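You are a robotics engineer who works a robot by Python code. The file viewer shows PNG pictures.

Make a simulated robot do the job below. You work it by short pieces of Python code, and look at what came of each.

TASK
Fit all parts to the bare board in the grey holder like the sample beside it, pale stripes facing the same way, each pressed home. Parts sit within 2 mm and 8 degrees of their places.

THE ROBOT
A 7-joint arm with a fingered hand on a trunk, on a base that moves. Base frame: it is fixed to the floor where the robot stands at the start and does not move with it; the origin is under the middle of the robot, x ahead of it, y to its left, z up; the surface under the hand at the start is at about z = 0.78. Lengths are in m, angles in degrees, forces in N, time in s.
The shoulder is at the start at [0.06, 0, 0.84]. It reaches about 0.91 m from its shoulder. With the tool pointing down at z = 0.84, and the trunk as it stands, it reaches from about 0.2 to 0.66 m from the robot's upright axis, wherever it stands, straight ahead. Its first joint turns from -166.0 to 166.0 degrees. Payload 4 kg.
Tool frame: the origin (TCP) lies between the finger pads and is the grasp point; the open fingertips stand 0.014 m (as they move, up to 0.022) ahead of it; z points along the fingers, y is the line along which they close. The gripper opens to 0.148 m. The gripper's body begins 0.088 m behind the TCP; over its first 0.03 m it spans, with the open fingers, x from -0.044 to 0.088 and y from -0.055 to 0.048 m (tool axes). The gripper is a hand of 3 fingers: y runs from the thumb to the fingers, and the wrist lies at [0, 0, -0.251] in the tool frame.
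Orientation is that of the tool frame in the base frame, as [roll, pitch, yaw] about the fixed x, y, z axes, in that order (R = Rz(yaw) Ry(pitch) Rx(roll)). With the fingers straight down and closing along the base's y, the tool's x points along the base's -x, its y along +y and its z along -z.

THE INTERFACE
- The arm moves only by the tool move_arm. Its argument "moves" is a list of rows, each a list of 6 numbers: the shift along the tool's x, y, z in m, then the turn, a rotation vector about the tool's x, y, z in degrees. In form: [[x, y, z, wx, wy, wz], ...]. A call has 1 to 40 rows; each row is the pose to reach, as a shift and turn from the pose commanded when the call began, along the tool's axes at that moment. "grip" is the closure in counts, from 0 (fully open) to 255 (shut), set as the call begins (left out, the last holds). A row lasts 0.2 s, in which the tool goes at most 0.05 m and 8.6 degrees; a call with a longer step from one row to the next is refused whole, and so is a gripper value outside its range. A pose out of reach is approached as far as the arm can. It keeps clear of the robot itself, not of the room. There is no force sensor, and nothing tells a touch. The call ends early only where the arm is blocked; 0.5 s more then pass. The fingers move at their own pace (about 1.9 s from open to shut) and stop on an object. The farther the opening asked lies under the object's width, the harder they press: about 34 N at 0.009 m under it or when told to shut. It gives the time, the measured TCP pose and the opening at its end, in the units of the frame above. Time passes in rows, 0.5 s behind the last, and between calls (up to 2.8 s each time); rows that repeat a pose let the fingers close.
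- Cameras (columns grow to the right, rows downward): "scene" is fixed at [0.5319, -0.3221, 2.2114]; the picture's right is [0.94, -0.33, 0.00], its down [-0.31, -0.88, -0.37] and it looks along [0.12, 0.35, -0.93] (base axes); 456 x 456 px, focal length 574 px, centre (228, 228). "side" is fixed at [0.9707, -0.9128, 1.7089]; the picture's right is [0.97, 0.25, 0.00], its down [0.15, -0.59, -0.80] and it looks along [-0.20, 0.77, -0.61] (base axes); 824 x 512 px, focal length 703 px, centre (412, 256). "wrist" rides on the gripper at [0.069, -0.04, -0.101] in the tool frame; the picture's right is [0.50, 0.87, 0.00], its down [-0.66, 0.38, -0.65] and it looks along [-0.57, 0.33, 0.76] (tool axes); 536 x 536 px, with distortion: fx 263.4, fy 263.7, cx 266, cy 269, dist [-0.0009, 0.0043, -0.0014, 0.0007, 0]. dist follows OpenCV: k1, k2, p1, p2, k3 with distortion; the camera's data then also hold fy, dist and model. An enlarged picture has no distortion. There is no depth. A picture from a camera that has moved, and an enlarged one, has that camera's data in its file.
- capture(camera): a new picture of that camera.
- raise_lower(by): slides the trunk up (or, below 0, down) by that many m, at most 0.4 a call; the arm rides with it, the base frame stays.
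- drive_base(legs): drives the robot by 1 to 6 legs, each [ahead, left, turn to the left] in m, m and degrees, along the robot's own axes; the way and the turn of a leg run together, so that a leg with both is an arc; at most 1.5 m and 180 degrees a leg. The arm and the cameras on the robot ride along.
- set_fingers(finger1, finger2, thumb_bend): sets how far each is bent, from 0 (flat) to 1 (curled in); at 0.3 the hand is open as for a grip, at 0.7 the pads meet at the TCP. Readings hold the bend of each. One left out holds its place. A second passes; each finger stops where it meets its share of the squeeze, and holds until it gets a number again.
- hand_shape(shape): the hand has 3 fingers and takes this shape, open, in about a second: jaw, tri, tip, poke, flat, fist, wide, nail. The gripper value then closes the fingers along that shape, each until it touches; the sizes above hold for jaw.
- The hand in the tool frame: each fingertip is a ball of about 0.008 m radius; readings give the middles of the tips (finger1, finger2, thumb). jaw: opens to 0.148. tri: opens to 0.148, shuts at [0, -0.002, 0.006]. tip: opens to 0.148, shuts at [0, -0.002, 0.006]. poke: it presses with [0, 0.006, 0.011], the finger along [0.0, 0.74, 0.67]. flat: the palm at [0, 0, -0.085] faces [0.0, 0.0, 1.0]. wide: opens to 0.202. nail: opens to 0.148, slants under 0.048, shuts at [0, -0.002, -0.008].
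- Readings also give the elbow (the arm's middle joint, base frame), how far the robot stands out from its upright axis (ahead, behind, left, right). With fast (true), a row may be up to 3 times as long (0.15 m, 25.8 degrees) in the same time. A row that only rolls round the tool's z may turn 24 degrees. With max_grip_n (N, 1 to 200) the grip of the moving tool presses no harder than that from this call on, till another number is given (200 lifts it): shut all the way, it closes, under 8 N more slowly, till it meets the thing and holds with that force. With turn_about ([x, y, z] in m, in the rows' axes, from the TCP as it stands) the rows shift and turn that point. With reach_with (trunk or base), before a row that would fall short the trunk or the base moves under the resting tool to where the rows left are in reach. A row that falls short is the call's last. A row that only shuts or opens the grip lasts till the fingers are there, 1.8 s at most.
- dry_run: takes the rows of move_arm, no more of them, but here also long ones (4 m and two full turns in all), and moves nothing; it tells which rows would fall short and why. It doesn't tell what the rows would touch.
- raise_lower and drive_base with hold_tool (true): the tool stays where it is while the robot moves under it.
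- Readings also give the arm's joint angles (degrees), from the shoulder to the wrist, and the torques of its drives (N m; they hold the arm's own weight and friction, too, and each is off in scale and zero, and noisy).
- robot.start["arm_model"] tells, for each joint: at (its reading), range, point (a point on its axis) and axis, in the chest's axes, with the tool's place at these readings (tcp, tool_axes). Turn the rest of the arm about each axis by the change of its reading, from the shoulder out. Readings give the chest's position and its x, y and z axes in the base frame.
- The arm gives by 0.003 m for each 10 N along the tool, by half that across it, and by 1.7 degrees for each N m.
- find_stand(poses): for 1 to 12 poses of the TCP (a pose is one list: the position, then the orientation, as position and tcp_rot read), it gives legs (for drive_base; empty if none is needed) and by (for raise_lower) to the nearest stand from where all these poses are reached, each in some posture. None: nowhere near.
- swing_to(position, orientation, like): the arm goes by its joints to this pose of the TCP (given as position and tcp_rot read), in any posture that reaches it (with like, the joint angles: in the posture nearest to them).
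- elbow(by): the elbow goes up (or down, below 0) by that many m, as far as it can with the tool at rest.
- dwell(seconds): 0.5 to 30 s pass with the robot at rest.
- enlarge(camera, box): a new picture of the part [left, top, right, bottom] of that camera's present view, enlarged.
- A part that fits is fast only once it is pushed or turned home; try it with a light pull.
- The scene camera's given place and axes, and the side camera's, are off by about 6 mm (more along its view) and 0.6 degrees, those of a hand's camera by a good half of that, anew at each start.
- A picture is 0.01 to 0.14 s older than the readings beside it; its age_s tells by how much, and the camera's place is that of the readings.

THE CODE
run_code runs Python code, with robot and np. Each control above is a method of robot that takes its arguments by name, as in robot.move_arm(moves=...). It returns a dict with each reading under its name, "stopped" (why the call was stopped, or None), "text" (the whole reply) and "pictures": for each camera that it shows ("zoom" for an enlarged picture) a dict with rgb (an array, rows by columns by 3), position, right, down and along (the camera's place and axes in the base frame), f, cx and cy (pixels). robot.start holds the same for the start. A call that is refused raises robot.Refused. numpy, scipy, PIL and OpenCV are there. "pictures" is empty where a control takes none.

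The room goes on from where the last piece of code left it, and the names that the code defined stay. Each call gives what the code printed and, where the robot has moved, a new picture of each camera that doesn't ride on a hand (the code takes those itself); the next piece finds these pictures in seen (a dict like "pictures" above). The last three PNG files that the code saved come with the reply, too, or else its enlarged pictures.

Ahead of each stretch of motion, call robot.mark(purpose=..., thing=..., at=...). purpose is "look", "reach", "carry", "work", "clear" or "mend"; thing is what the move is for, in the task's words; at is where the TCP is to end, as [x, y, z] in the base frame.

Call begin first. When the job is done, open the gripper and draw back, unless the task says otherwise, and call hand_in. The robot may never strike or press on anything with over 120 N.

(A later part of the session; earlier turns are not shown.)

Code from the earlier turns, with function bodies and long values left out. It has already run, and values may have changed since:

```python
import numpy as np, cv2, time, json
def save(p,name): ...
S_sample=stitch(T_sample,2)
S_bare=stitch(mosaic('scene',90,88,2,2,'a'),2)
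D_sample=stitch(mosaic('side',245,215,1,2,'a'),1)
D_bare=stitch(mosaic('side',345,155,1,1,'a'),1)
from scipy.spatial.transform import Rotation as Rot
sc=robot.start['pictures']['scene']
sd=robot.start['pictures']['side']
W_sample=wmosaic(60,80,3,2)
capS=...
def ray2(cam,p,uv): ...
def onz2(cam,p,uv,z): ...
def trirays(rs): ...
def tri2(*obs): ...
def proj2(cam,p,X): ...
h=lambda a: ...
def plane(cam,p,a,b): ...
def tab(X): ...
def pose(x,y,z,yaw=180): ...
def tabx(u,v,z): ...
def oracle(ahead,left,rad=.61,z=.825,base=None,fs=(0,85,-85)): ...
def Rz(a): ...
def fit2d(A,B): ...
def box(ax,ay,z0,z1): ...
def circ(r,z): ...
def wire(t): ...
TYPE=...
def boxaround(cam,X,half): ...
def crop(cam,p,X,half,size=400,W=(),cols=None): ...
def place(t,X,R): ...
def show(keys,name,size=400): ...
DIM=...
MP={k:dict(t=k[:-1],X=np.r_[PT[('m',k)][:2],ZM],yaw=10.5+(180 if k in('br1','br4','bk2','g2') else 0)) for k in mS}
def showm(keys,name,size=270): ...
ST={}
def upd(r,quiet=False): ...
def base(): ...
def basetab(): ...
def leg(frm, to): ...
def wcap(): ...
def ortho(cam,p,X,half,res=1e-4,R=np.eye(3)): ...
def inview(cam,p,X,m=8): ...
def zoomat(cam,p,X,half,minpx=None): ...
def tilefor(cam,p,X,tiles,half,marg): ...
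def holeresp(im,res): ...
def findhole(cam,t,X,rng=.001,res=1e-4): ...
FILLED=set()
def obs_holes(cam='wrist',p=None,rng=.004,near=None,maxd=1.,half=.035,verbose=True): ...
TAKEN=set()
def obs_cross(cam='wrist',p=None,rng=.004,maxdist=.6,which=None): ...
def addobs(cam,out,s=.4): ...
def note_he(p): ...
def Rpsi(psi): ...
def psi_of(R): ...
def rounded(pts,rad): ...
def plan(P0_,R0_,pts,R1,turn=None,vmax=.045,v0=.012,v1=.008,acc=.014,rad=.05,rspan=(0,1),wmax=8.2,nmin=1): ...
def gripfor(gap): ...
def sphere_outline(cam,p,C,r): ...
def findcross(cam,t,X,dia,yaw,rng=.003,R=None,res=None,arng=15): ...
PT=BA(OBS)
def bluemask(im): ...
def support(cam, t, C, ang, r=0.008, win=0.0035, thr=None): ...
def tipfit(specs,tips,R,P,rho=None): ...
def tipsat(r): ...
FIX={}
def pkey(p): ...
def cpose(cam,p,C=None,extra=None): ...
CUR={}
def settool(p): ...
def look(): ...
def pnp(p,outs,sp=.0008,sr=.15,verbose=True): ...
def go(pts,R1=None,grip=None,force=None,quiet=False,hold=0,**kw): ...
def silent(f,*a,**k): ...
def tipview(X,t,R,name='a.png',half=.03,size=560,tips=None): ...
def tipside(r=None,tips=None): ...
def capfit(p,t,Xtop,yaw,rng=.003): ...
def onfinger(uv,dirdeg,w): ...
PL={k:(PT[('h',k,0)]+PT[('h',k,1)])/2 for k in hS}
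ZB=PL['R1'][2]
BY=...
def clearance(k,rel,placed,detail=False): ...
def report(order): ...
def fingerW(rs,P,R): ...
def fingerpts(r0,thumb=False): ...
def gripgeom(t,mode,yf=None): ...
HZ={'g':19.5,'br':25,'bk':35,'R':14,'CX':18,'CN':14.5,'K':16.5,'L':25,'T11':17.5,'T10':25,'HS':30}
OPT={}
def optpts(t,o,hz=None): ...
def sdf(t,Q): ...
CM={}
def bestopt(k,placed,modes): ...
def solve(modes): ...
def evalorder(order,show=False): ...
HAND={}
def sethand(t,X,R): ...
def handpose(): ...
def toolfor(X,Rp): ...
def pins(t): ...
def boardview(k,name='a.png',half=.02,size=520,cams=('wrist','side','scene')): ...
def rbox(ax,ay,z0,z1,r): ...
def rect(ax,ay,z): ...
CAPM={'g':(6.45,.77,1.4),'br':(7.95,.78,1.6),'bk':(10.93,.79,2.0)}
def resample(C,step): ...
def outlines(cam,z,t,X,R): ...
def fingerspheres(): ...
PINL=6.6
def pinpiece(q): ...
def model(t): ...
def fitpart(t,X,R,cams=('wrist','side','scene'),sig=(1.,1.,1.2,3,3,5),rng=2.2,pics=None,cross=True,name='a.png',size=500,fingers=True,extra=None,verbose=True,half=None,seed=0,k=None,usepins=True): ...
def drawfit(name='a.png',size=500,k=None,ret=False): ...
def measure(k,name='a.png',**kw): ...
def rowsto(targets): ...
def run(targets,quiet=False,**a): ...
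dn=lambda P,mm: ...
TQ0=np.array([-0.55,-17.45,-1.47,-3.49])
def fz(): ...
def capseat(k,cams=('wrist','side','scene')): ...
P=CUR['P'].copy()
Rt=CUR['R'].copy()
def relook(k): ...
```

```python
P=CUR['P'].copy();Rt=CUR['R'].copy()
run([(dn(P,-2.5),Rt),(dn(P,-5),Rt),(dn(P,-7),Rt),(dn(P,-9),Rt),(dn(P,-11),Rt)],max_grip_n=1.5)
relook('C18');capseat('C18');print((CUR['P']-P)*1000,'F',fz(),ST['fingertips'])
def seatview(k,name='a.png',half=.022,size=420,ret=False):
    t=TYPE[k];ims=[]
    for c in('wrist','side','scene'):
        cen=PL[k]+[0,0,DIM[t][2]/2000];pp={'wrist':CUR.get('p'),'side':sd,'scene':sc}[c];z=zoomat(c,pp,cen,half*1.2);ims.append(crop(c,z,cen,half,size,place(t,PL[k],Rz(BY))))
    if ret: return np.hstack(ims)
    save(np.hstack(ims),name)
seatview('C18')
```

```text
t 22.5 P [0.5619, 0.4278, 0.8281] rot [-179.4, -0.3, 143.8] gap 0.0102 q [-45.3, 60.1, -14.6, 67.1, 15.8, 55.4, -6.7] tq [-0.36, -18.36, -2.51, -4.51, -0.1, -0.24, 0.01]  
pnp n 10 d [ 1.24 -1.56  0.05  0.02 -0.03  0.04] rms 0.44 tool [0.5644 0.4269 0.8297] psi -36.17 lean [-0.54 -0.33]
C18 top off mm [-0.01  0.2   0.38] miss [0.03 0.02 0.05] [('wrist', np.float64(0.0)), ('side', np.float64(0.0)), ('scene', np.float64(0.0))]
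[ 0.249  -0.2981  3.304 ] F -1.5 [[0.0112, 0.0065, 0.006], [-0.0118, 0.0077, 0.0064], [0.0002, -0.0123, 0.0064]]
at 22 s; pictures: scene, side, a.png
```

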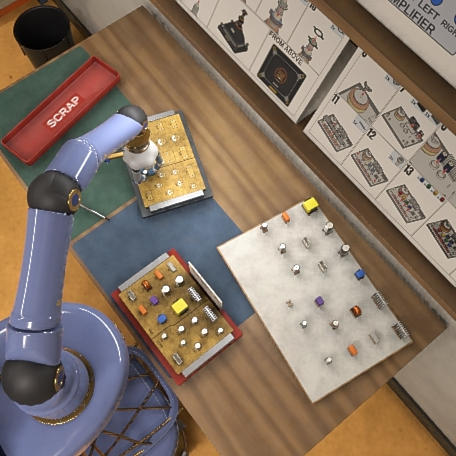

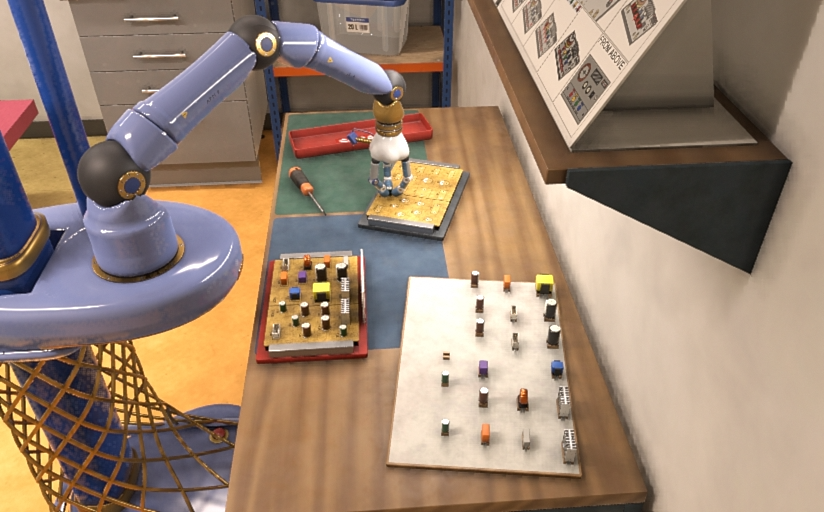

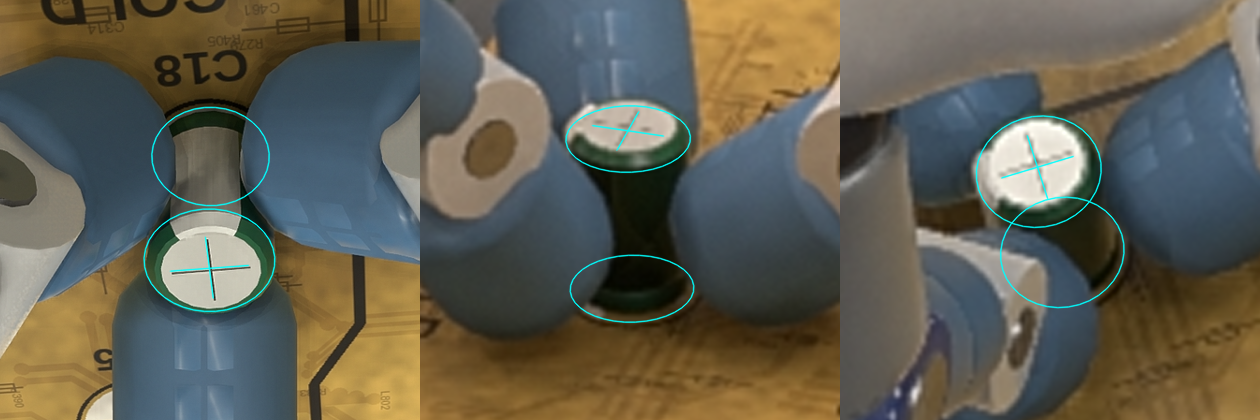

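```python
def surfz(pa,pb,X,half=.012):
    def prep(im):
        g=im[...,0].astype(np.float32);g=cv2.GaussianBlur(g,(0,0),3)/cv2.GaussianBlur(g,(0,0),20);return g-g.mean()
    A,fa=ortho(*pa,X,half,1e-4);B,fb=ortho(*pb,X,half-.002,1e-4);s=cv2.matchTemplate(prep(A),prep(B),cv2.TM_CCOEFF_NORMED);j,i=np.unravel_index(s.argmax(),s.shape)
    di=.5*(s[j,i-1]-s[j,i+1])/(s[j,i-1]-2*s[j,i]+s[j,i+1]);dj=.5*(s[j-1,i]-s[j+1,i])/(s[j-1,i]-2*s[j,i]+s[j+1,i]);c=(len(s)-1)/2
    Xa=X+np.array([(i+di-c)*1e-4,-(j+dj-c)*1e-4,0]);Y,e=tri2((pa[0],pa[1],proj2(*pa,Xa)[0]),(pb[0],pb[1],proj2(*pb,X)[0]));return round((Y[2]-ZB)*1000,2),round(e[0],2),round(float(s.max()),2)
ks=list(capS);th,tt,e=fit2d([PL[k] for k in ks],[PT[('s',k)] for k in ks]);toS=lambda X:np.r_[Rz(th)[:2,:2]@X[:2]+tt,ZB]
for nm,uv in(('HOT',(277,478)),('COLD',(297,547)),('CN20',(336,652)),('C16',(455,632)),('CX4',(255,375))):
    X=onz2('scene',S_bare,uv,ZB);print(nm,'bare',surfz(('scene',S_bare),('side',D_bare),X,.009),'sample',surfz(('scene',S_sample),('side',D_sample),toS(X),.009),surfz(('scene',S_sample),('wrist',W_sample),toS(X),.009))
save(np.zeros((8,8,3),np.uint8),'a.png')
```

```text
HOT bare (np.float64(0.02), np.float64(0.0), 0.93) sample (np.float64(-0.2), np.float64(0.01), 0.89) (np.float64(-1.4), np.float64(0.01), 0.99)
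COLD bare (np.float64(0.04), np.float64(0.0), 0.91) sample (np.float64(-0.47), np.float64(0.01), 0.96) (np.float64(-1.48), np.float64(0.0), 0.97)
Traceback (most recent call last):
  File "code46", line 10, in <module>
    X=onz2('scene',S_bare,uv,ZB);print(nm,'bare',surfz(('scene',S_bare),('side',D_bare),X,.009),'sample',surfz(('scene',S_sample),('side',D_sample),toS(X),.009),surfz(('scene',S_sample),('wrist',W_sample),toS(X),.009))
                                                                                                         ~~~~~^^^^^^^^^^^^^^^^^^^^^^^^^^^^^^^^^^^^^^^^^^^^^^^^^^
  File "code46", line 6, in surfz
    di=.5*(s[j,i-1]-s[j,i+1])/(s[j,i-1]-2*s[j,i]+s[j,i+1]);dj=.5*(s[j-1,i]-s[j+1,i])/(s[j-1,i]-2*s[j,i]+s[j+1,i]);c=(len(s)-1)/2
                    ~^^^^^^^
IndexError: index 41 is out of bounds for axis 1 with size 41
at 22 s; pictures: none, as the robot has not moved
```

```python
FILLED.add('C18');DONE=['C18']
CMD={'P':CUR['P']+[0,0,.001],'R':CUR['R'].copy()};OFF={};HIST=[]
def send(rows,quiet=False,**a):
    r=upd(robot.move_arm(moves=rows,**a),quiet);l=np.array(rows[-1]);CMD['P']=CMD['P']+CMD['R']@l[:3];CMD['R']=CMD['R']@Rot.from_rotvec(l[3:],degrees=True).as_matrix();return r
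def offnow(): return CUR['P']-CMD['P'],CUR['R']@CMD['R'].T
def learn(region):
    d,Rd=offnow();HIST.append((region,d.copy(),Rot.from_matrix(Rd).as_rotvec(degrees=True),CUR['P'].copy(),psi_of(CUR['R'])));OFF.setdefault(region,[]).append((d,Rd));print('offset',region,(d*1000).round(1),HIST[-1][2].round(2))
def getoff(region):
    L=OFF.get(region)
    if not L: return OFF.get('_last',[(np.zeros(3),np.eye(3))])[-1]
    L=L[-3:];return np.mean([l[0] for l in L],0),Rot.from_matrix([l[1] for l in L]).mean().as_matrix()
def go(pts,R1,region=None,grip=None,force=None,quiet=False,hold=0,**kw):
    d,Rd=getoff(region) if region else offnow()
    q=[np.array(p)-d for p in pts]
    if np.linalg.norm(np.array(pts[0])[:2]-CUR['P'][:2])<1e-6: q[0][:2]=CMD['P'][:2]
    rows=plan(CMD['P'],CMD['R'],q,Rd.T@R1,**kw);rows+=[rows[-1]]*hold;a={}
    if grip is not None: a['grip']=grip
    if force is not None: a['max_grip_n']=force
    r=send(rows,quiet,**a);CUR['R']=R1;CUR['P']=np.array(pts[-1],float);CUR['goal']=CUR['P'].copy();return r
def run(targets,quiet=False,**a):
    d,Rd=offnow()
    rows=[[float(v) for v in np.r_[CMD['R'].T@(P-d-CMD['P']),Rot.from_matrix(CMD['R'].T@Rd.T@R).as_rotvec(degrees=True)]] for P,R in targets]
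    r=send(rows,quiet,**a);CUR['P'],CUR['R']=np.array(targets[-1][0]),targets[-1][1];CUR['goal']=CUR['P'].copy();return r
NAME={'g':'green capacitor','br':'brown capacitor','bk':'black capacitor','R':'grey resistor','CX':'orange capacitor','CN':'white connector','K':'purple relay','L':'copper coil','T10':'yellow transformer','T11':'blue transformer','HS':'heat sink'}
fl=lambda X:[round(float(a),4) for a in X]
ZT=.875
def capgrasp(m): return MP[m]['X']+[0,0,(HZ[MP[m]['t']]+.5)/1000]
def caplook(m):
    p=look();oc,_=silent(obs_cross,p=p,rng=.0035,maxdist=.3);pnp(p,[oc]);e=(CUR['P']-capgrasp(m))*1000;print('seen',[k[1] for k in oc],'error mm',e.round(2),'gap',ST['finger_gap']);return e
G=capgrasp('g3')
robot.mark(purpose='reach',thing='green capacitor',at=fl(G))
go([np.r_[CUR['P'][:2],ZT],np.r_[G[:2],ZT],G],Rpsi(-30),region='mat',grip=gripfor(.027),rspan=(.1,.85),rad=.035,v0=.003,v1=.005)
e=caplook('g3');learn('mat');capseat('C18',('side','scene'))
tipview(MP['g3']['X'],'g',Rz(10.5),size=400)
```

```text
t 27.1 P [0.835, -0.1943, 0.8143] rot [-180.0, 0.1, 150.0] gap 0.0265 q [25.1, 66.1, -13.3, 56.6, 14.3, 58.6, -79.7] tq [-0.49, -18.48, -1.51, -3.51, 0.0, -0.11, -0.03]  
pnp n 2 d [ 0.44 -0.81  0.38 -0.01 -0.04 -0.07] rms 0.11 tool [ 0.8356 -0.1962  0.8163] psi -30.03 lean [0.14 0.  ]
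seen ['g2', 'g3'] error mm [-0.35  0.09 -1.24] gap 0.0265
offset mat [-0.3  0.1 -1.2] [ 0.   -0.14 -0.03]
C18 top off mm [ 0.09 -0.03  0.37] miss [0.01 0.01] [('side', np.float64(0.0)), ('scene', np.float64(0.0))]
at 27 s; pictures: scene, side, a.png
```

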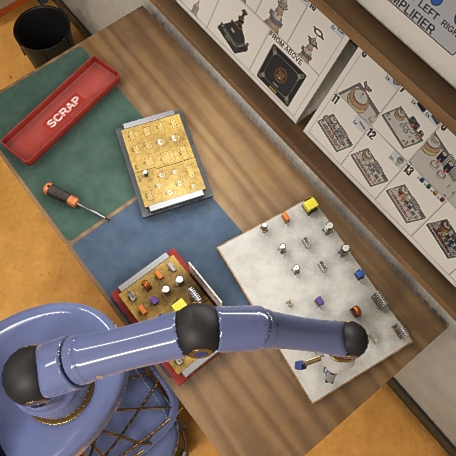

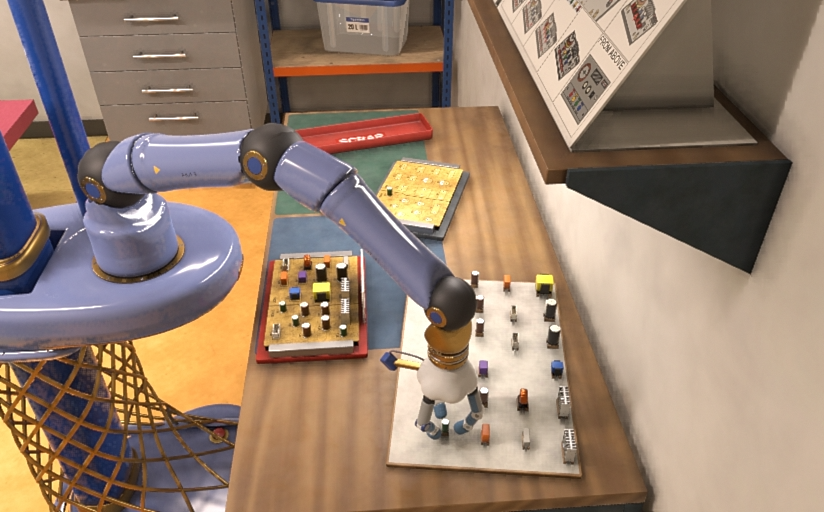

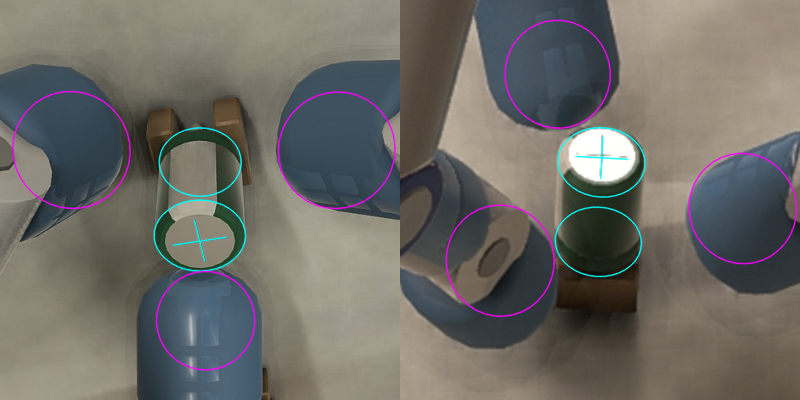

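```python
def closeon(m,force=7.5,name='b.png',**kw):
    pre=CUR['p'];r=send([[0.]*6],grip=255,max_grip_n=force);print(r['fingertips'])
    p=look();FIX[pkey(p)]=cpose('wrist',pre);settool(p);TAKEN.add(m)
    X,R=fitpart(MP[m]['t'],MP[m]['X']+[0,0,.0007],Rz(MP[m]['yaw']),sig=(.7,.7,1,2,2,4),name=name,size=330,usepins=False,**kw);sethand(MP[m]['t'],X,R)
    print('in hand',(HAND['X']*1000).round(2));return X,R
HOV=.0105
def carry(k,yaw=None,turn=None,zt=None,region='board',**kw):
    Pt,Rt=toolfor(PL[k]+[0,0,HOV],Rz(BY if yaw is None else yaw));zt=zt or ZT
    robot.mark(purpose='carry',thing=NAME[HAND['t']]+' '+k,at=fl(Pt-[0,0,HOV]))
    a=dict(rspan=(.07,.88),rad=.035,v0=.005,v1=.005);a.update(kw)
    go([np.r_[CUR['P'][:2],zt],np.r_[Pt[:2],zt],Pt],Rt,region=region,turn=turn,**a)
    X,R=measure(k,sig=(.6,.6,.8,2,2,3),size=420);learn(region);TQ0[:]=ST['joint torques'][:4];return X,R
X,R=closeon('g3')
if abs(ST['finger_gap']-.012)<.003: carry('C17')
```

```text
t 28.5 P [0.8352, -0.1943, 0.8144] rot [-180.0, 0.1, 150.0] gap 0.0105 q [25.1, 66.1, -13.3, 56.6, 14.3, 58.6, -79.7] tq [-0.29, -18.02, -1.43, -3.87, -0.04, 0.04, -0.03]  
[[0.01, 0.0059, 0.0063], [-0.0109, 0.0046, 0.0059], [-0.0001, -0.0125, 0.0051]]
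fit g d [-0.4  -0.45  0.5   0.31 -0.74 -5.58] n {'wrist': 104, 'side': 106, 'scene': 130} cross ['wrist', 'side'] res 1.5 yaw 4.92 tilt [-0.76 -0.27]
in hand [-0.28 -0.42 17.56]
t 32.7 P [0.5875, 0.3878, 0.8391] rot [-179.3, -0.5, 144.4] gap 0.0097 q [-42.1, 56.2, -15.7, 73.5, 16.9, 53.3, -13.1] tq [-0.15, -17.1, -1.27, -3.44, 0.05, -0.07, -0.03]  
pnp n 10 d [ 0.97 -0.73  0.94  0.06 -0.08  0.04] rms 0.27 tool [0.5892 0.3872 0.8409] psi -35.51 lean [-0.77 -0.19]
fit g d [-0.22  0.13  0.24 -0.21  0.54  0.05] n {'wrist': 117, 'side': 140, 'scene': 118} cross ['wrist', 'side', 'scene'] res 1.4 yaw -0.51 tilt [0.67 0.19]
C17 underside [-0.98  0.5  11.51] pin tips [-1.05  0.48  4.91] in hand [ 0.03 -0.52 17.33] slip [ 0.31 -0.11 -0.23]
offset board [-0.6  0.4  0.8] [0.01 0.13 0.25]
at 33 s; pictures: scene, side, b.png, a.png
```

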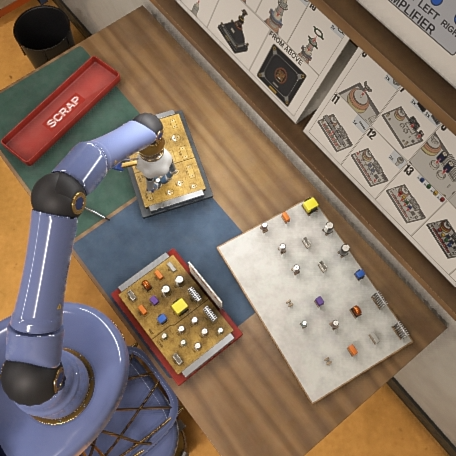

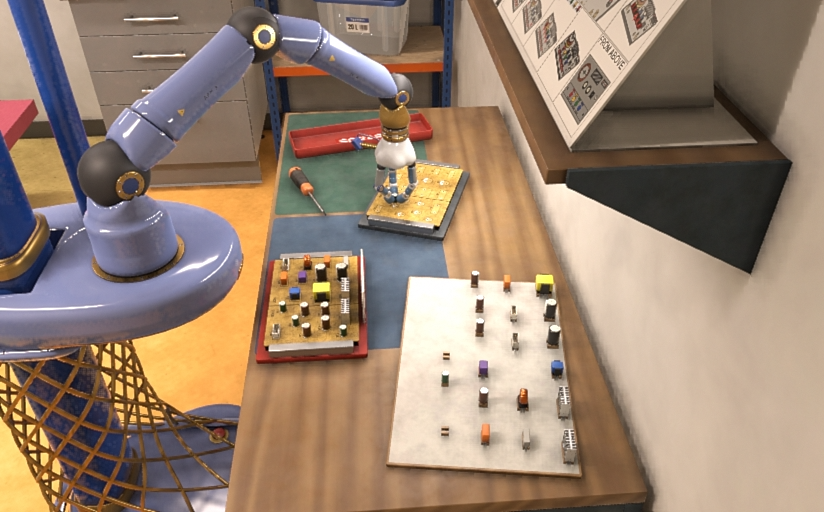

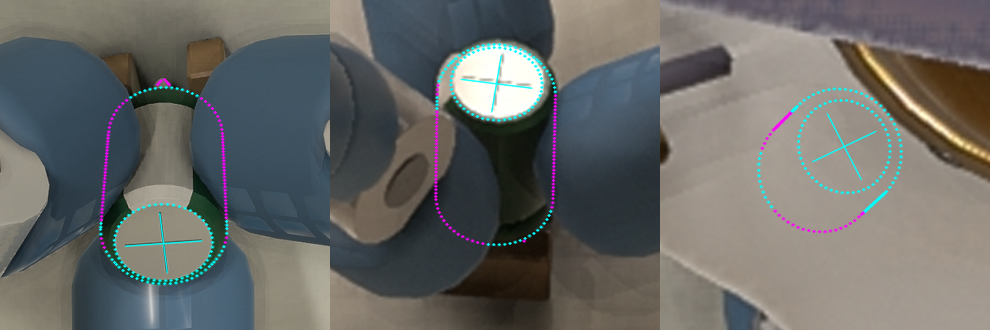

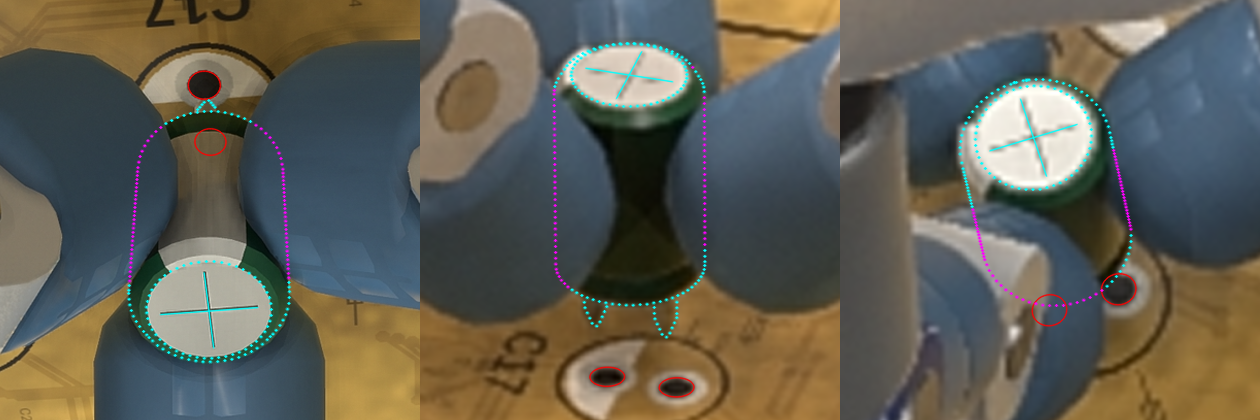

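```python
_fs0=fingerspheres
def fingerspheres():
    ex=[np.r_[CUR['P']+CUR['R']@[0,0,-z],r] for z,r in((.105,.048),(.135,.04),(.17,.036),(.21,.038),(.25,.045))]
    return np.vstack([_fs0(),ex])
INS={}
def enter(k,yaw=None,depth=4.5,bias=(0,0),**kw):
    X,R=handpose();h=(X-PL[k])[2]*1000;Rp=Rz(BY if yaw is None else yaw)
    Pt,Rt=toolfor(PL[k]+np.r_[bias,0]/1000,Rp);up=lambda mm:(Pt+[0,0,mm/1000],Rt)
    hs=[max(h-1.5,8.5),8.0,6.5,depth] if h>8.6 else [h,h-.3,min(h-.5,6.5),depth]
    run([up(a) for a in hs]);INS.update(k=k,cmd=depth,Pt=Pt,Rt=Rt,off=offnow());INS['C0']=CMD['P']-[0,0,depth/1000];INS['R0']=CMD['R'].copy()
    X,R=measure(k,sig=(.4,.4,1,1,1,2),size=420,**kw);e=(X-PL[k])*1000;print('F',fz());return e,R
def cmdto(hs,quiet=False,shift=(0,0),**a):
    INS['C0']=INS['C0']+np.r_[shift,0]/1000
    rows=[[float(v) for v in np.r_[CMD['R'].T@(INS['C0']+[0,0,h/1000]-CMD['P']),0,0,0]] for h in hs];INS['cmd']=hs[-1];return send(rows,quiet,**a)
def press(k,pre=8.5,**a):
    robot.mark(purpose='work',thing=NAME[TYPE[k]]+' '+k,at=fl(INS['Pt']))
    h=INS['cmd'];n=max(2,int(np.ceil((h+pre)/2.6)));cmdto(list(np.linspace(h,-pre,n+1)[1:]),**a);relook(k);print('F',fz(),ST['fingertips'])
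    return capseat(k) if TYPE[k] in CAPM else boxseat(k)
def pull(k,up=2.0,force=1.5):
    h=INS['cmd'];n=max(2,int(np.ceil((up-h)/2.8)));cmdto(list(np.linspace(h,up,n+1)[1:]),max_grip_n=force);relook(k);print('pull F',fz(),ST['fingertips'])
    return capseat(k) if TYPE[k] in CAPM else boxseat(k)
e,R=enter('C17')
if np.hypot(*e[:2])<.9 and e[2]<6.2:
    s=press('C17')
    if s is not None and s[2]<.55: s=pull('C17')
```

```text
t 33.9 P [0.589, 0.3868, 0.8324] rot [-179.9, 0.1, 143.9] gap 0.0098 q [-42.4, 56.7, -15.9, 73.9, 16.8, 51.8, -12.5] tq [-0.45, -15.07, -1.51, -2.6, -0.01, -0.03, -0.05]  
pnp n 9 d [ 1.04 -0.73  0.25  0.09 -0.05  0.06] rms 0.32 tool [0.591  0.3866 0.8343] psi -36.01 lean [ 0.12 -0.04]
fit g d [-0.14 -0.03  0.36  0.79  1.34  0.37] n {'wrist': 116, 'side': 130, 'scene': 48} cross ['wrist', 'side', 'scene'] res 0.9 yaw -0.63 tilt [ 1.12 -0.75]
C17 underside [0.71 0.01 5.31] pin tips [ 0.58  0.09 -1.29] in hand [ 0.39 -0.66 16.96] slip [ 0.36 -0.14 -0.37]
F 3.6
t 35.4 P [0.5888, 0.3866, 0.8263] rot [179.9, 0.1, 143.9] gap 0.0105 q [-42.3, 57.3, -15.7, 74.1, 16.9, 50.8, -12.6] tq [-0.1, -8.45, -0.77, -0.06, -0.13, 0.39, 0.05]  
pnp n 9 d [ 1.14 -1.55 -0.48  0.08 -0.08  0.1 ] rms 0.31 tool [0.5903 0.3864 0.8277] psi -35.98 lean [0.23 0.11]
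F 15.2 [[0.0103, 0.0048, 0.0054], [-0.0095, 0.005, 0.0048], [-0.0001, -0.0125, 0.0051]]
C17 top off mm [ 0.29 -0.32  0.3 ] miss [0.01 0.02 0.03] [('wrist', np.float64(-0.8)), ('side', np.float64(0.0)), ('scene', np.float64(0.0))]
t 36.6 P [0.5882, 0.3878, 0.827] rot [-179.9, 0.1, 144.0] gap 0.0093 q [-42.3, 57.0, -15.7, 74.1, 16.7, 51.3, -12.5] tq [0.01, -16.82, -2.1, -3.67, -0.05, -0.13, 0.02]  
pnp n 9 d [ 1.17 -1.85  0.22  0.06 -0.03  0.06] rms 0.29 tool [0.5902 0.3864 0.8294] psi -36.0 lean [ 0.04 -0.14]
pull F 0.5 [[0.0112, 0.0057, 0.0055], [-0.0108, 0.0059, 0.0056], [0.0003, -0.0131, 0.0059]]
C17 top off mm [0.28 0.   0.32] miss [0.04 0.03 0.04] [('wrist', np.float64(-0.2)), ('side', np.float64(0.2)), ('scene', np.float64(-0.5))]
at 37 s; pictures: scene, side, a.png
```

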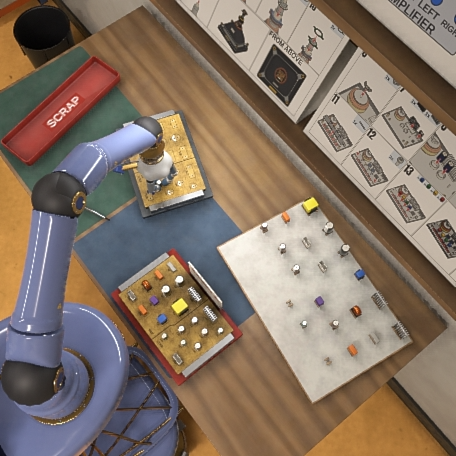

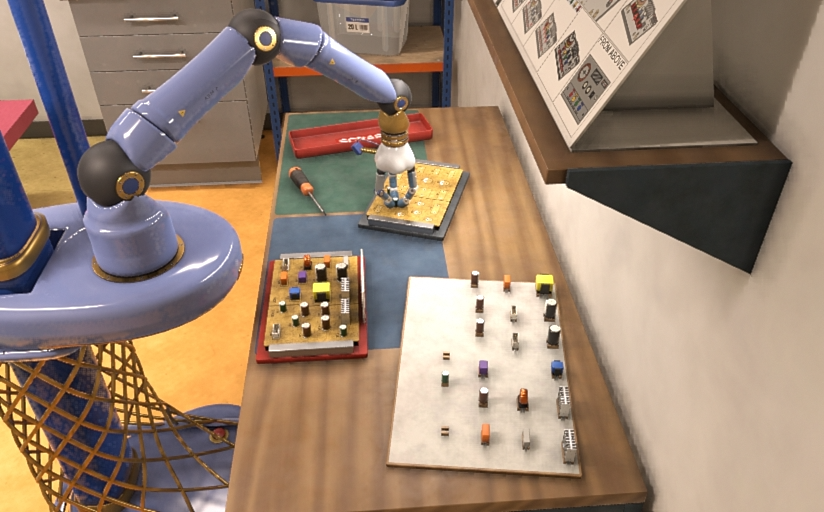

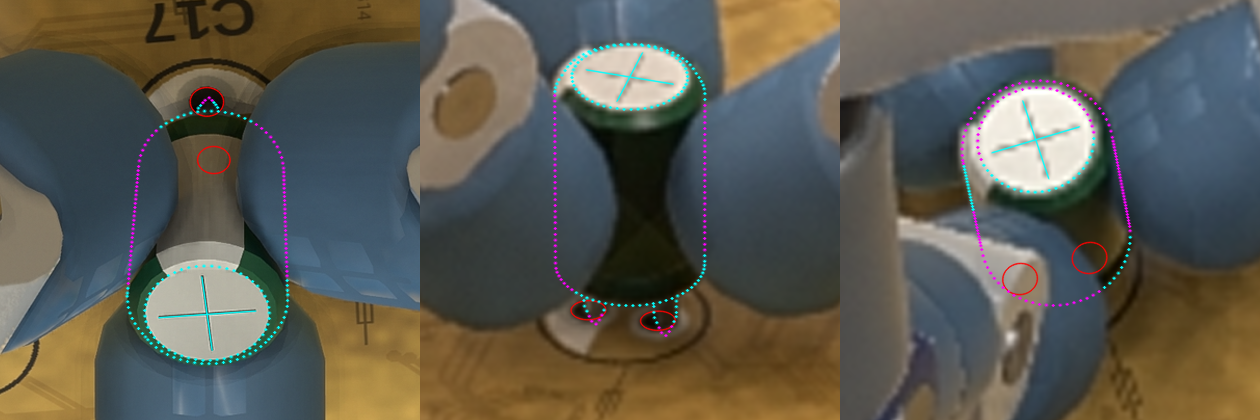

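```python
cmdto([3.2,4.2]);relook('C17');print('pull F',fz());s=capseat('C17')
def done(k): FILLED.add(k);DONE.append(k)
def reachcap(m,psi,turn=None,gap=None,relgap=None):
    G=capgrasp(m);t=MP[m]['t'];gap=gap or DIM[t][0]/1000+.013
    if relgap:
        robot.mark(purpose='clear',thing=NAME[TYPE[DONE[-1]]]+' '+DONE[-1],at=fl(CUR['P']+[0,0,.022]));h=INS['cmd'];cmdto([h+1,h+7,h+16,h+24],grip=gripfor(relgap),quiet=True);CUR['P']=CUR['P']+[0,0,.023]
    robot.mark(purpose='reach',thing=NAME[t],at=fl(G))
    go([np.r_[CUR['P'][:2],ZT],np.r_[G[:2],ZT],G],Rpsi(psi),region='mat',grip=gripfor(gap),turn=turn,rspan=(.07,.88),rad=.035,v0=.003 if not relgap else .012,v1=.005)
    e=caplook(m);learn('mat');return e
def centre(m,tol=.6):
    e=(CUR['P']-capgrasp(m))*1000
    if np.hypot(*e[:2])>tol or abs(e[2])>2:
        run([(CUR['P']-e/1000*[.8,.8,.5],CUR['R'])]*2);e=caplook(m)
    return e
if s[2]<.55:
    done('C17');e=reachcap('g2',30);capseat('C17',('side','scene'));e=centre('g2');tipview(MP['g2']['X'],'g',Rz(10.5),size=330)
```

```text
t 37.3 P [0.5891, 0.3875, 0.8297] rot [-179.9, 0.1, 144.0] gap 0.0094 q [-42.4, 56.9, -15.7, 74.1, 16.7, 51.5, -12.4] tq [-0.42, -18.15, -1.79, -4.0, -0.02, -0.08, -0.03]  
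pnp n 9 d [ 0.73 -1.11 -0.35  0.08 -0.06  0.01] rms 0.33 tool [0.5902 0.3866 0.8311] psi -36.0 lean [ 0.04 -0.12]
pull F -1.8
C17 top off mm [0.29 0.11 0.36] miss [0.04 0.02 0.04] [('wrist', np.float64(-0.2)), ('side', np.float64(-0.2)), ('scene', np.float64(-0.5))]
t 41.1 P [0.8146, -0.0939, 0.8172] rot [179.7, -0.3, -149.9] gap 0.0257 q [21.6, 58.9, -0.6, 70.0, 0.8, 51.5, -124.0] tq [-0.73, -16.67, -0.54, -3.37, -0.03, -0.09, 0.04]  
pnp n 1 d [ 0.33 -0.58 -0.25 -0.04 -0.01 -0.03] rms 0.09 tool [ 0.8147 -0.0937  0.8189] psi 30.1 lean [-0.37  0.15]
seen ['g2'] error mm [1.36 0.84 1.3 ] gap 0.0257
offset mat [1.  0.9 0.1] [0.15 0.22 0.08]
no cross [('scene', np.float64(0.0))]
t 41.7 P [0.8126, -0.0939, 0.8174] rot [179.7, -0.2, -149.9] gap 0.0257 q [21.6, 58.6, -0.6, 70.7, 0.8, 51.0, -124.1] tq [-0.32, -17.23, -0.2, -3.8, -0.09, -0.02, -0.04]  
pnp n 1 d [ 1.02 -0.18  0.23 -0.   -0.06 -0.04] rms 0.12 tool [ 0.8131 -0.0944  0.8186] psi 30.07 lean [-0.28  0.18]
seen ['g2'] error mm [-0.19  0.14  1.06] gap 0.0257
at 42 s; pictures: scene, side, a.png
```

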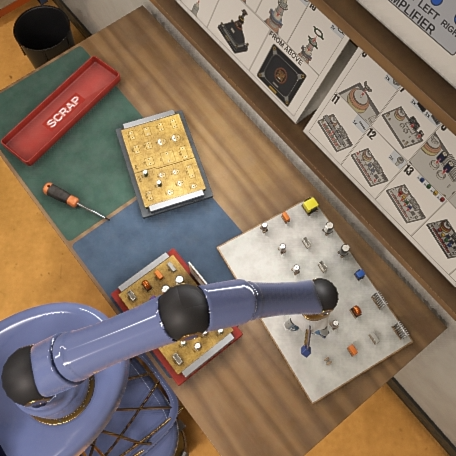

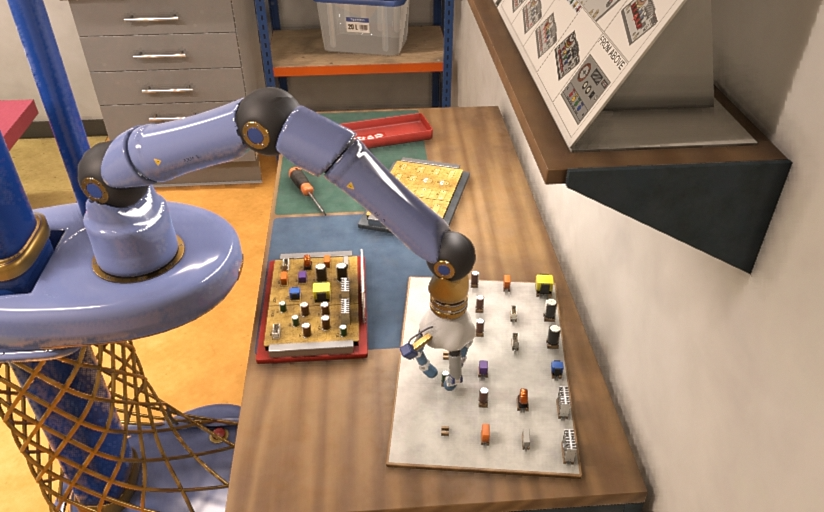

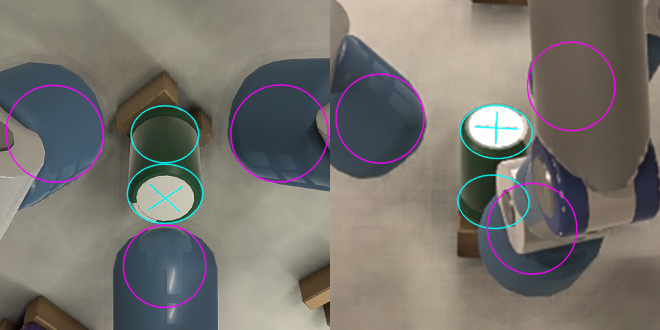

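```python
X,R=closeon('g2',cams=('wrist','side'))
if abs(ST['finger_gap']-.012)<.003: carry('C19',turn=-190)
```

```text
t 43.0 P [0.8126, -0.0939, 0.8173] rot [179.7, -0.2, -149.9] gap 0.0102 q [21.6, 58.6, -0.6, 70.7, 0.8, 51.0, -124.0] tq [-0.14, -17.21, -0.37, -3.6, -0.03, 0.0, 0.02]  
[[0.0104, 0.0058, 0.0048], [-0.0106, 0.0049, 0.0053], [0.0004, -0.0124, 0.005]]
fit g d [-0.06 -0.33  0.37  0.65 -0.77 -6.21] n {'wrist': 97, 'side': 86} cross ['wrist'] res 1.0 yaw -175.71 tilt [-0.8  -0.61]
in hand [-0.1  -0.55 19.99]
t 49.1 P [0.6752, 0.3512, 0.8387] rot [179.8, -1.2, 24.8] gap 0.0103 q [-44.5, 66.4, -40.7, 63.9, 41.6, 62.3, 87.5] tq [-0.46, -17.08, -3.8, -3.03, 0.06, -0.12, -0.04]  
pnp n 10 d [ 1.66  0.03 -0.47 -0.16 -0.04  0.04] rms 0.27 tool [0.677  0.3506 0.8401] psi -155.11 lean [ 1.17 -0.  ]
fit g d [ 0.05  0.35  0.65  0.34 -0.12 -0.74] n {'wrist': 106, 'side': 139, 'scene': 40} cross ['scene'] res 0.3 yaw -1.63 tilt [-0.17 -0.  ]
C19 underside [ 0.05 -0.66  8.71] pin tips [ 0.07 -0.66  2.11] in hand [ 0.14 -0.89 19.34] slip [ 0.24 -0.34 -0.65]
offset board [-0.7 -0.5 -1.7] [-0.32  0.08  0.16]
at 49 s; pictures: scene, side, b.png, a.png
```

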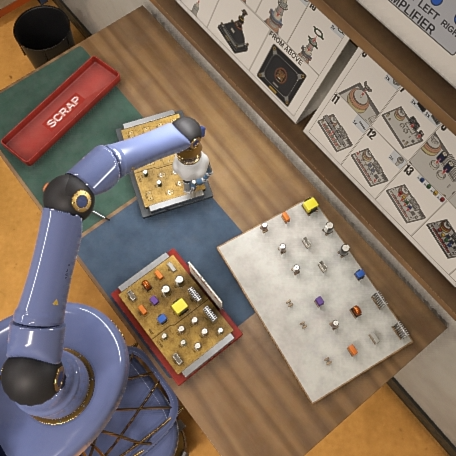

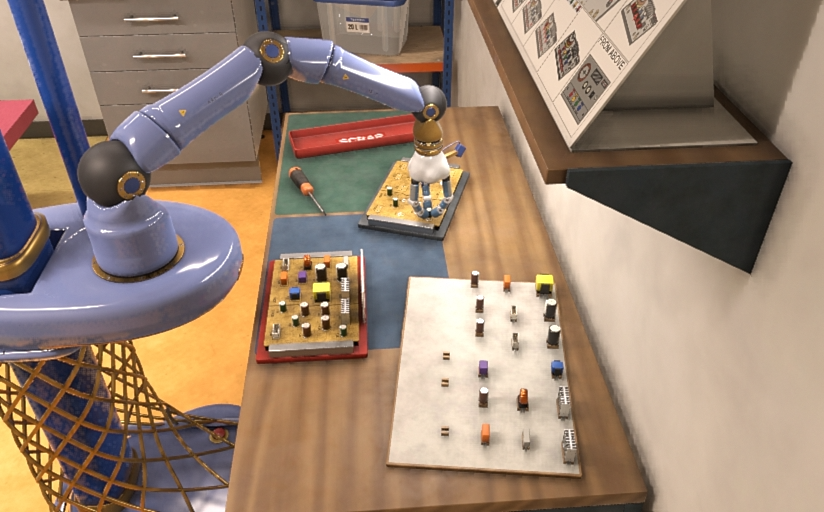

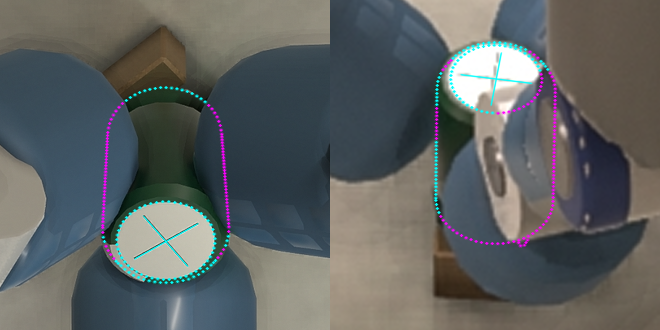

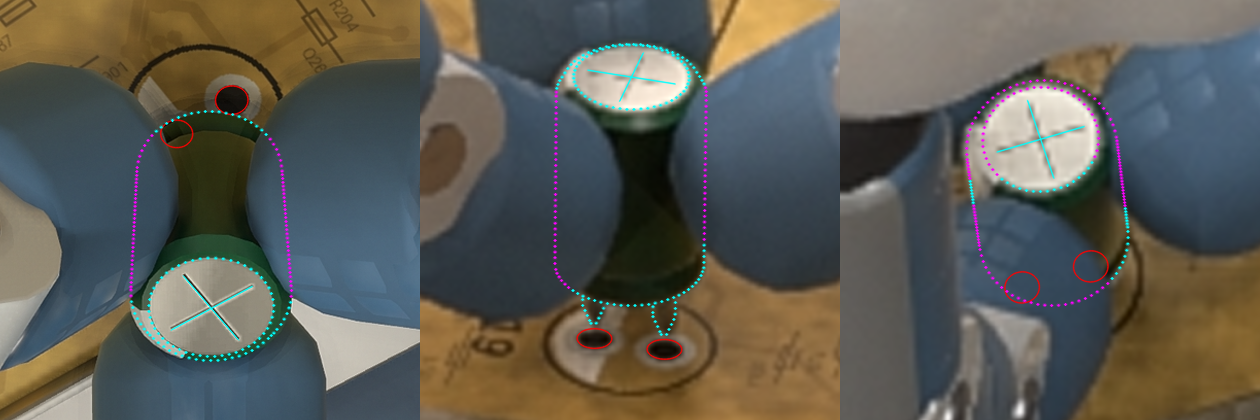

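```python
def findcross(cam,t,X,dia,yaw,rng=.003,R=None,res=None,arng=15):
    res=res or 6e-5;L=dia*.27/1000
    im,f=ortho(cam,t,X,L+rng+.0015,res,Rz(yaw) if R is None else R);g=cv2.GaussianBlur(im.astype(np.float32).mean(2),(0,0),1.)
    k=int(.0012/res)|1;cl=cv2.morphologyEx(g,cv2.MORPH_CLOSE,np.ones((k,k),np.uint8));bh=np.clip((cl-g)/(cl+10),0,.4)
    se=cv2.getStructuringElement(cv2.MORPH_ELLIPSE,(int(1.8*L/res)|1,)*2);uni=cv2.erode(cl,se)/(cv2.dilate(cl,se)+1)
    n=len(g);c=(n-1)/2;m=int(L/res)
    def ker(a):
        y,x=np.mgrid[-m:m+1,-m:m+1];ca,sa=np.cos(np.radians(a)),np.sin(np.radians(a));u=x*ca-y*sa;v=-x*sa-y*ca
        A=np.exp(-(v*res/1.2e-4)**2/2)*(abs(u)<m);B=np.exp(-(u*res/1.2e-4)**2/2)*(abs(v)<m);return (A/A.sum()).astype(np.float32),(B/B.sum()).astype(np.float32)
    y,x=np.mgrid[:n,:n];ok=(np.hypot(x-c,y-c)*res<=rng)&(uni>.6)&(cl>60)
    if not ok.any(): return None
    def ev(a):
        A,B=ker(a);s=np.sqrt(np.clip(cv2.filter2D(bh,-1,A),0,1)*np.clip(cv2.filter2D(bh,-1,B),0,1));s2=np.where(ok,s,0);j,i=np.unravel_index(s2.argmax(),s.shape);return s2.max(),a,i,j,s
    best=max((ev(a) for a in np.arange(-arng,arng+.1,2.5)),key=lambda e:e[0]);best=max((ev(a) for a in best[1]+np.arange(-2,2.1,.25)),key=lambda e:e[0])
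    v,a,i,j,s=best
    if v<.04: return None
    di=.5*(s[j,i-1]-s[j,i+1])/(s[j,i-1]-2*s[j,i]+s[j,i+1]);dj=.5*(s[j-1,i]-s[j+1,i])/(s[j-1,i]-2*s[j,i]+s[j+1,i])
    return f(i+np.clip(di,-1,1),j+np.clip(dj,-1,1)),yaw+a,v
HOV=.0115
def tipoff(k):
    X,R=handpose();return (X-R[:,2]*PINL/1000-PL[k])[:2]*1000
def capinsert(k):
    e,R=enter(k,bias=tipoff(k)*.2)
    if np.hypot(*e[:2])<.9 and e[2]<6.2:
        s=press(k)
        if s is not None and s[2]<.55:
            s=pull(k,up=4.0)
            if s is not None and s[2]<.55: done(k);return True
    return False
ok=capinsert('C19');print(ok)
for k,placed in(('C16',[]),('C13',['C16']),('C14',['C16','C13']),('C15',['C16','C13','C14'])):
    print(k,[(o[1],round(min(CM[k,o][n] for n in ['C17','C18','C19']+placed),1)) for o in OPT['br'][::2]])
```

```text
t 50.4 P [0.6761, 0.3513, 0.836] rot [179.7, -1.1, 25.6] gap 0.0108 q [-44.3, 66.8, -40.3, 63.5, 41.5, 62.1, 86.8] tq [-0.41, -16.25, -3.82, -3.23, -0.05, -0.14, -0.04]  
pnp n 10 d [ 0.73 -0.04 -0.03 -0.08 -0.04  0.07] rms 0.28 tool [0.6769 0.3513 0.8376] psi -154.31 lean [1.15 0.06]
fit g d [-0.1   0.1   0.26 -1.01 -0.92  0.38] n {'wrist': 105, 'side': 140, 'scene': 33} cross ['wrist', 'side', 'scene'] res 7.7 yaw -0.45 tilt [-1.07  0.95]
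C19 underside [-0.02  0.01  6.49] pin tips [ 0.1  -0.1  -0.11] in hand [ 0.17 -0.79 19.07] slip [ 0.03  0.1  -0.26]
F 1.4
False
C16 [(-100, 9.2), (-90, 12.8), (-80, 14.4), (-70, 10.6), (-60, 6.4), (-50, 2.1), (-40, -1.8), (-30, -4.1), (-20, -4.5), (-10, -3.1), (0, 0.2), (10, 4.5)]
C13 [(-100, 21.3), (-90, 20.3), (-80, 20.2), (-70, 18.9), (-60, 18.9), (-50, 20.3), (-40, 19.4), (-30, 18.8), (-20, 19.6), (-10, 21.6), (0, 24.8), (10, 27.9)]
C14 [(-100, 5.9), (-90, 2.0), (-80, -2.5), (-70, -6.9), (-60, -8.8), (-50, -8.6), (-40, -5.5), (-30, -0.6), (-20, 4.6), (-10, 9.3), (0, 13.3), (10, 9.9)]
C15 [(-100, 5.5), (-90, 7.2), (-80, 7.6), (-70, 4.5), (-60, -0.7), (-50, -5.5), (-40, -8.2), (-30, -8.3), (-20, -5.9), (-10, -1.9), (0, 1.3), (10, -0.0)]
at 50 s; pictures: scene, side, a.png
```

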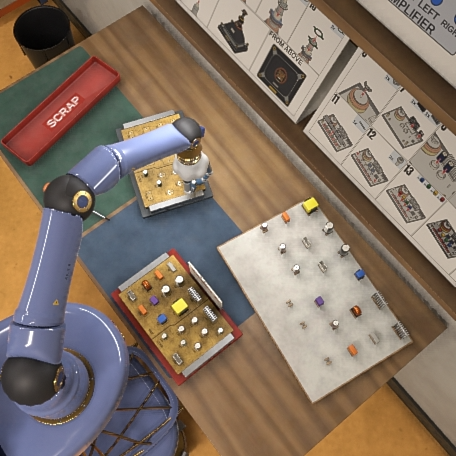

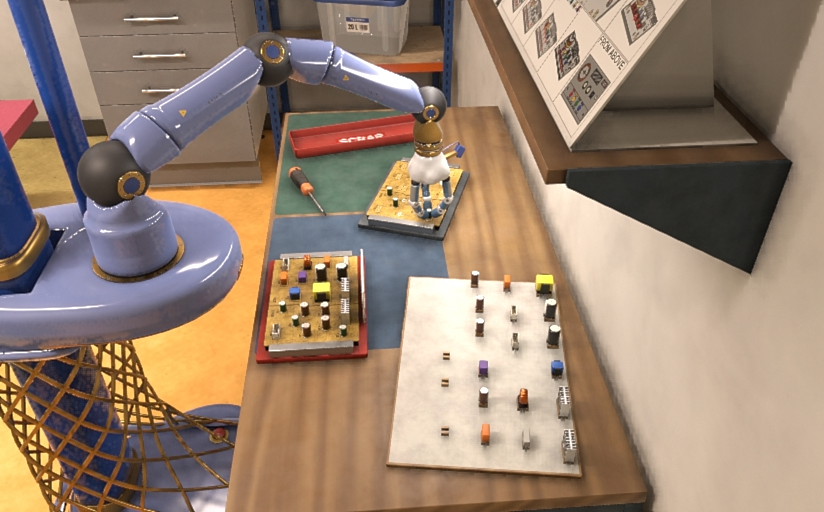

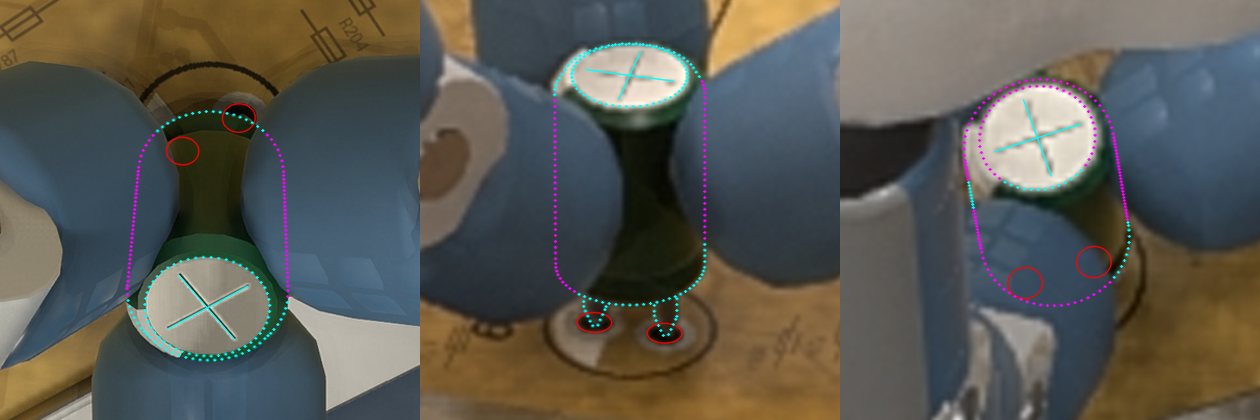

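```python
def presspull(k,e,pre=8.0):
    # e: measured underside height now; allow for the arm's lag
    lag=float(np.clip(e[2]-INS['cmd']-.5*max(fz(),0),-1,2));INS['C0']=INS['C0']-[0,0,lag/1000];INS['cmd']+=lag
    s=press(k,pre)
    if s is not None and s[2]<.55:
        s=pull(k,up=3.6)
        if s is not None and s[2]<.55: done(k);return True
    return False
def capinsert(k):
    e,R=enter(k,bias=tipoff(k)*.2)
    return presspull(k,e) if np.hypot(*tipoff(k))<.8 else False
ok=presspull('C19',(handpose()[0]-PL['C19'])*1000);print(ok)
```

```text
t 51.8 P [0.676, 0.3527, 0.8275] rot [179.7, -1.3, 25.5] gap 0.0118 q [-44.1, 67.5, -39.9, 63.4, 41.7, 61.2, 86.8] tq [-0.74, -11.32, -1.49, -1.85, 0.13, -0.37, -0.04]  
pnp n 9 d [ 0.8  -0.35  0.67 -0.06 -0.01  0.12] rms 0.23 tool [0.6772 0.3517 0.8302] psi -154.29 lean [1.31 0.17]
F 9.5 [[0.0096, 0.0057, 0.005], [-0.0106, 0.0049, 0.0053], [0.0004, -0.0124, 0.005]]
C19 top off mm [0.21 0.19 0.36] miss [0.01 0.02 0.03] [('wrist', np.float64(-0.2)), ('side', np.float64(0.2)), ('scene', np.float64(0.0))]
t 53.2 P [0.6752, 0.352, 0.8333] rot [179.7, -1.1, 25.6] gap 0.0113 q [-44.3, 66.7, -40.0, 64.0, 41.4, 61.6, 86.8] tq [-0.09, -18.16, -4.4, -3.35, -0.15, 0.24, 0.0]  
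pnp n 9 d [ 1.2  -0.62 -0.13 -0.12 -0.05  0.04] rms 0.2 tool [0.6767 0.3507 0.8346] psi -154.33 lean [1.13 0.04]
pull F -1.8 [[0.011, 0.0054, 0.0058], [-0.0107, 0.0056, 0.0066], [-0.0001, -0.0127, 0.0057]]
C19 top off mm [ 0.1  -0.38  0.38] miss [0.01 0.01 0.01] [('wrist', np.float64(0.0)), ('side', np.float64(0.8)), ('scene', np.float64(0.0))]
True
at 53 s; pictures: scene, side, 820_zoom.png, 821_zoom.png, 822_zoom.png
```

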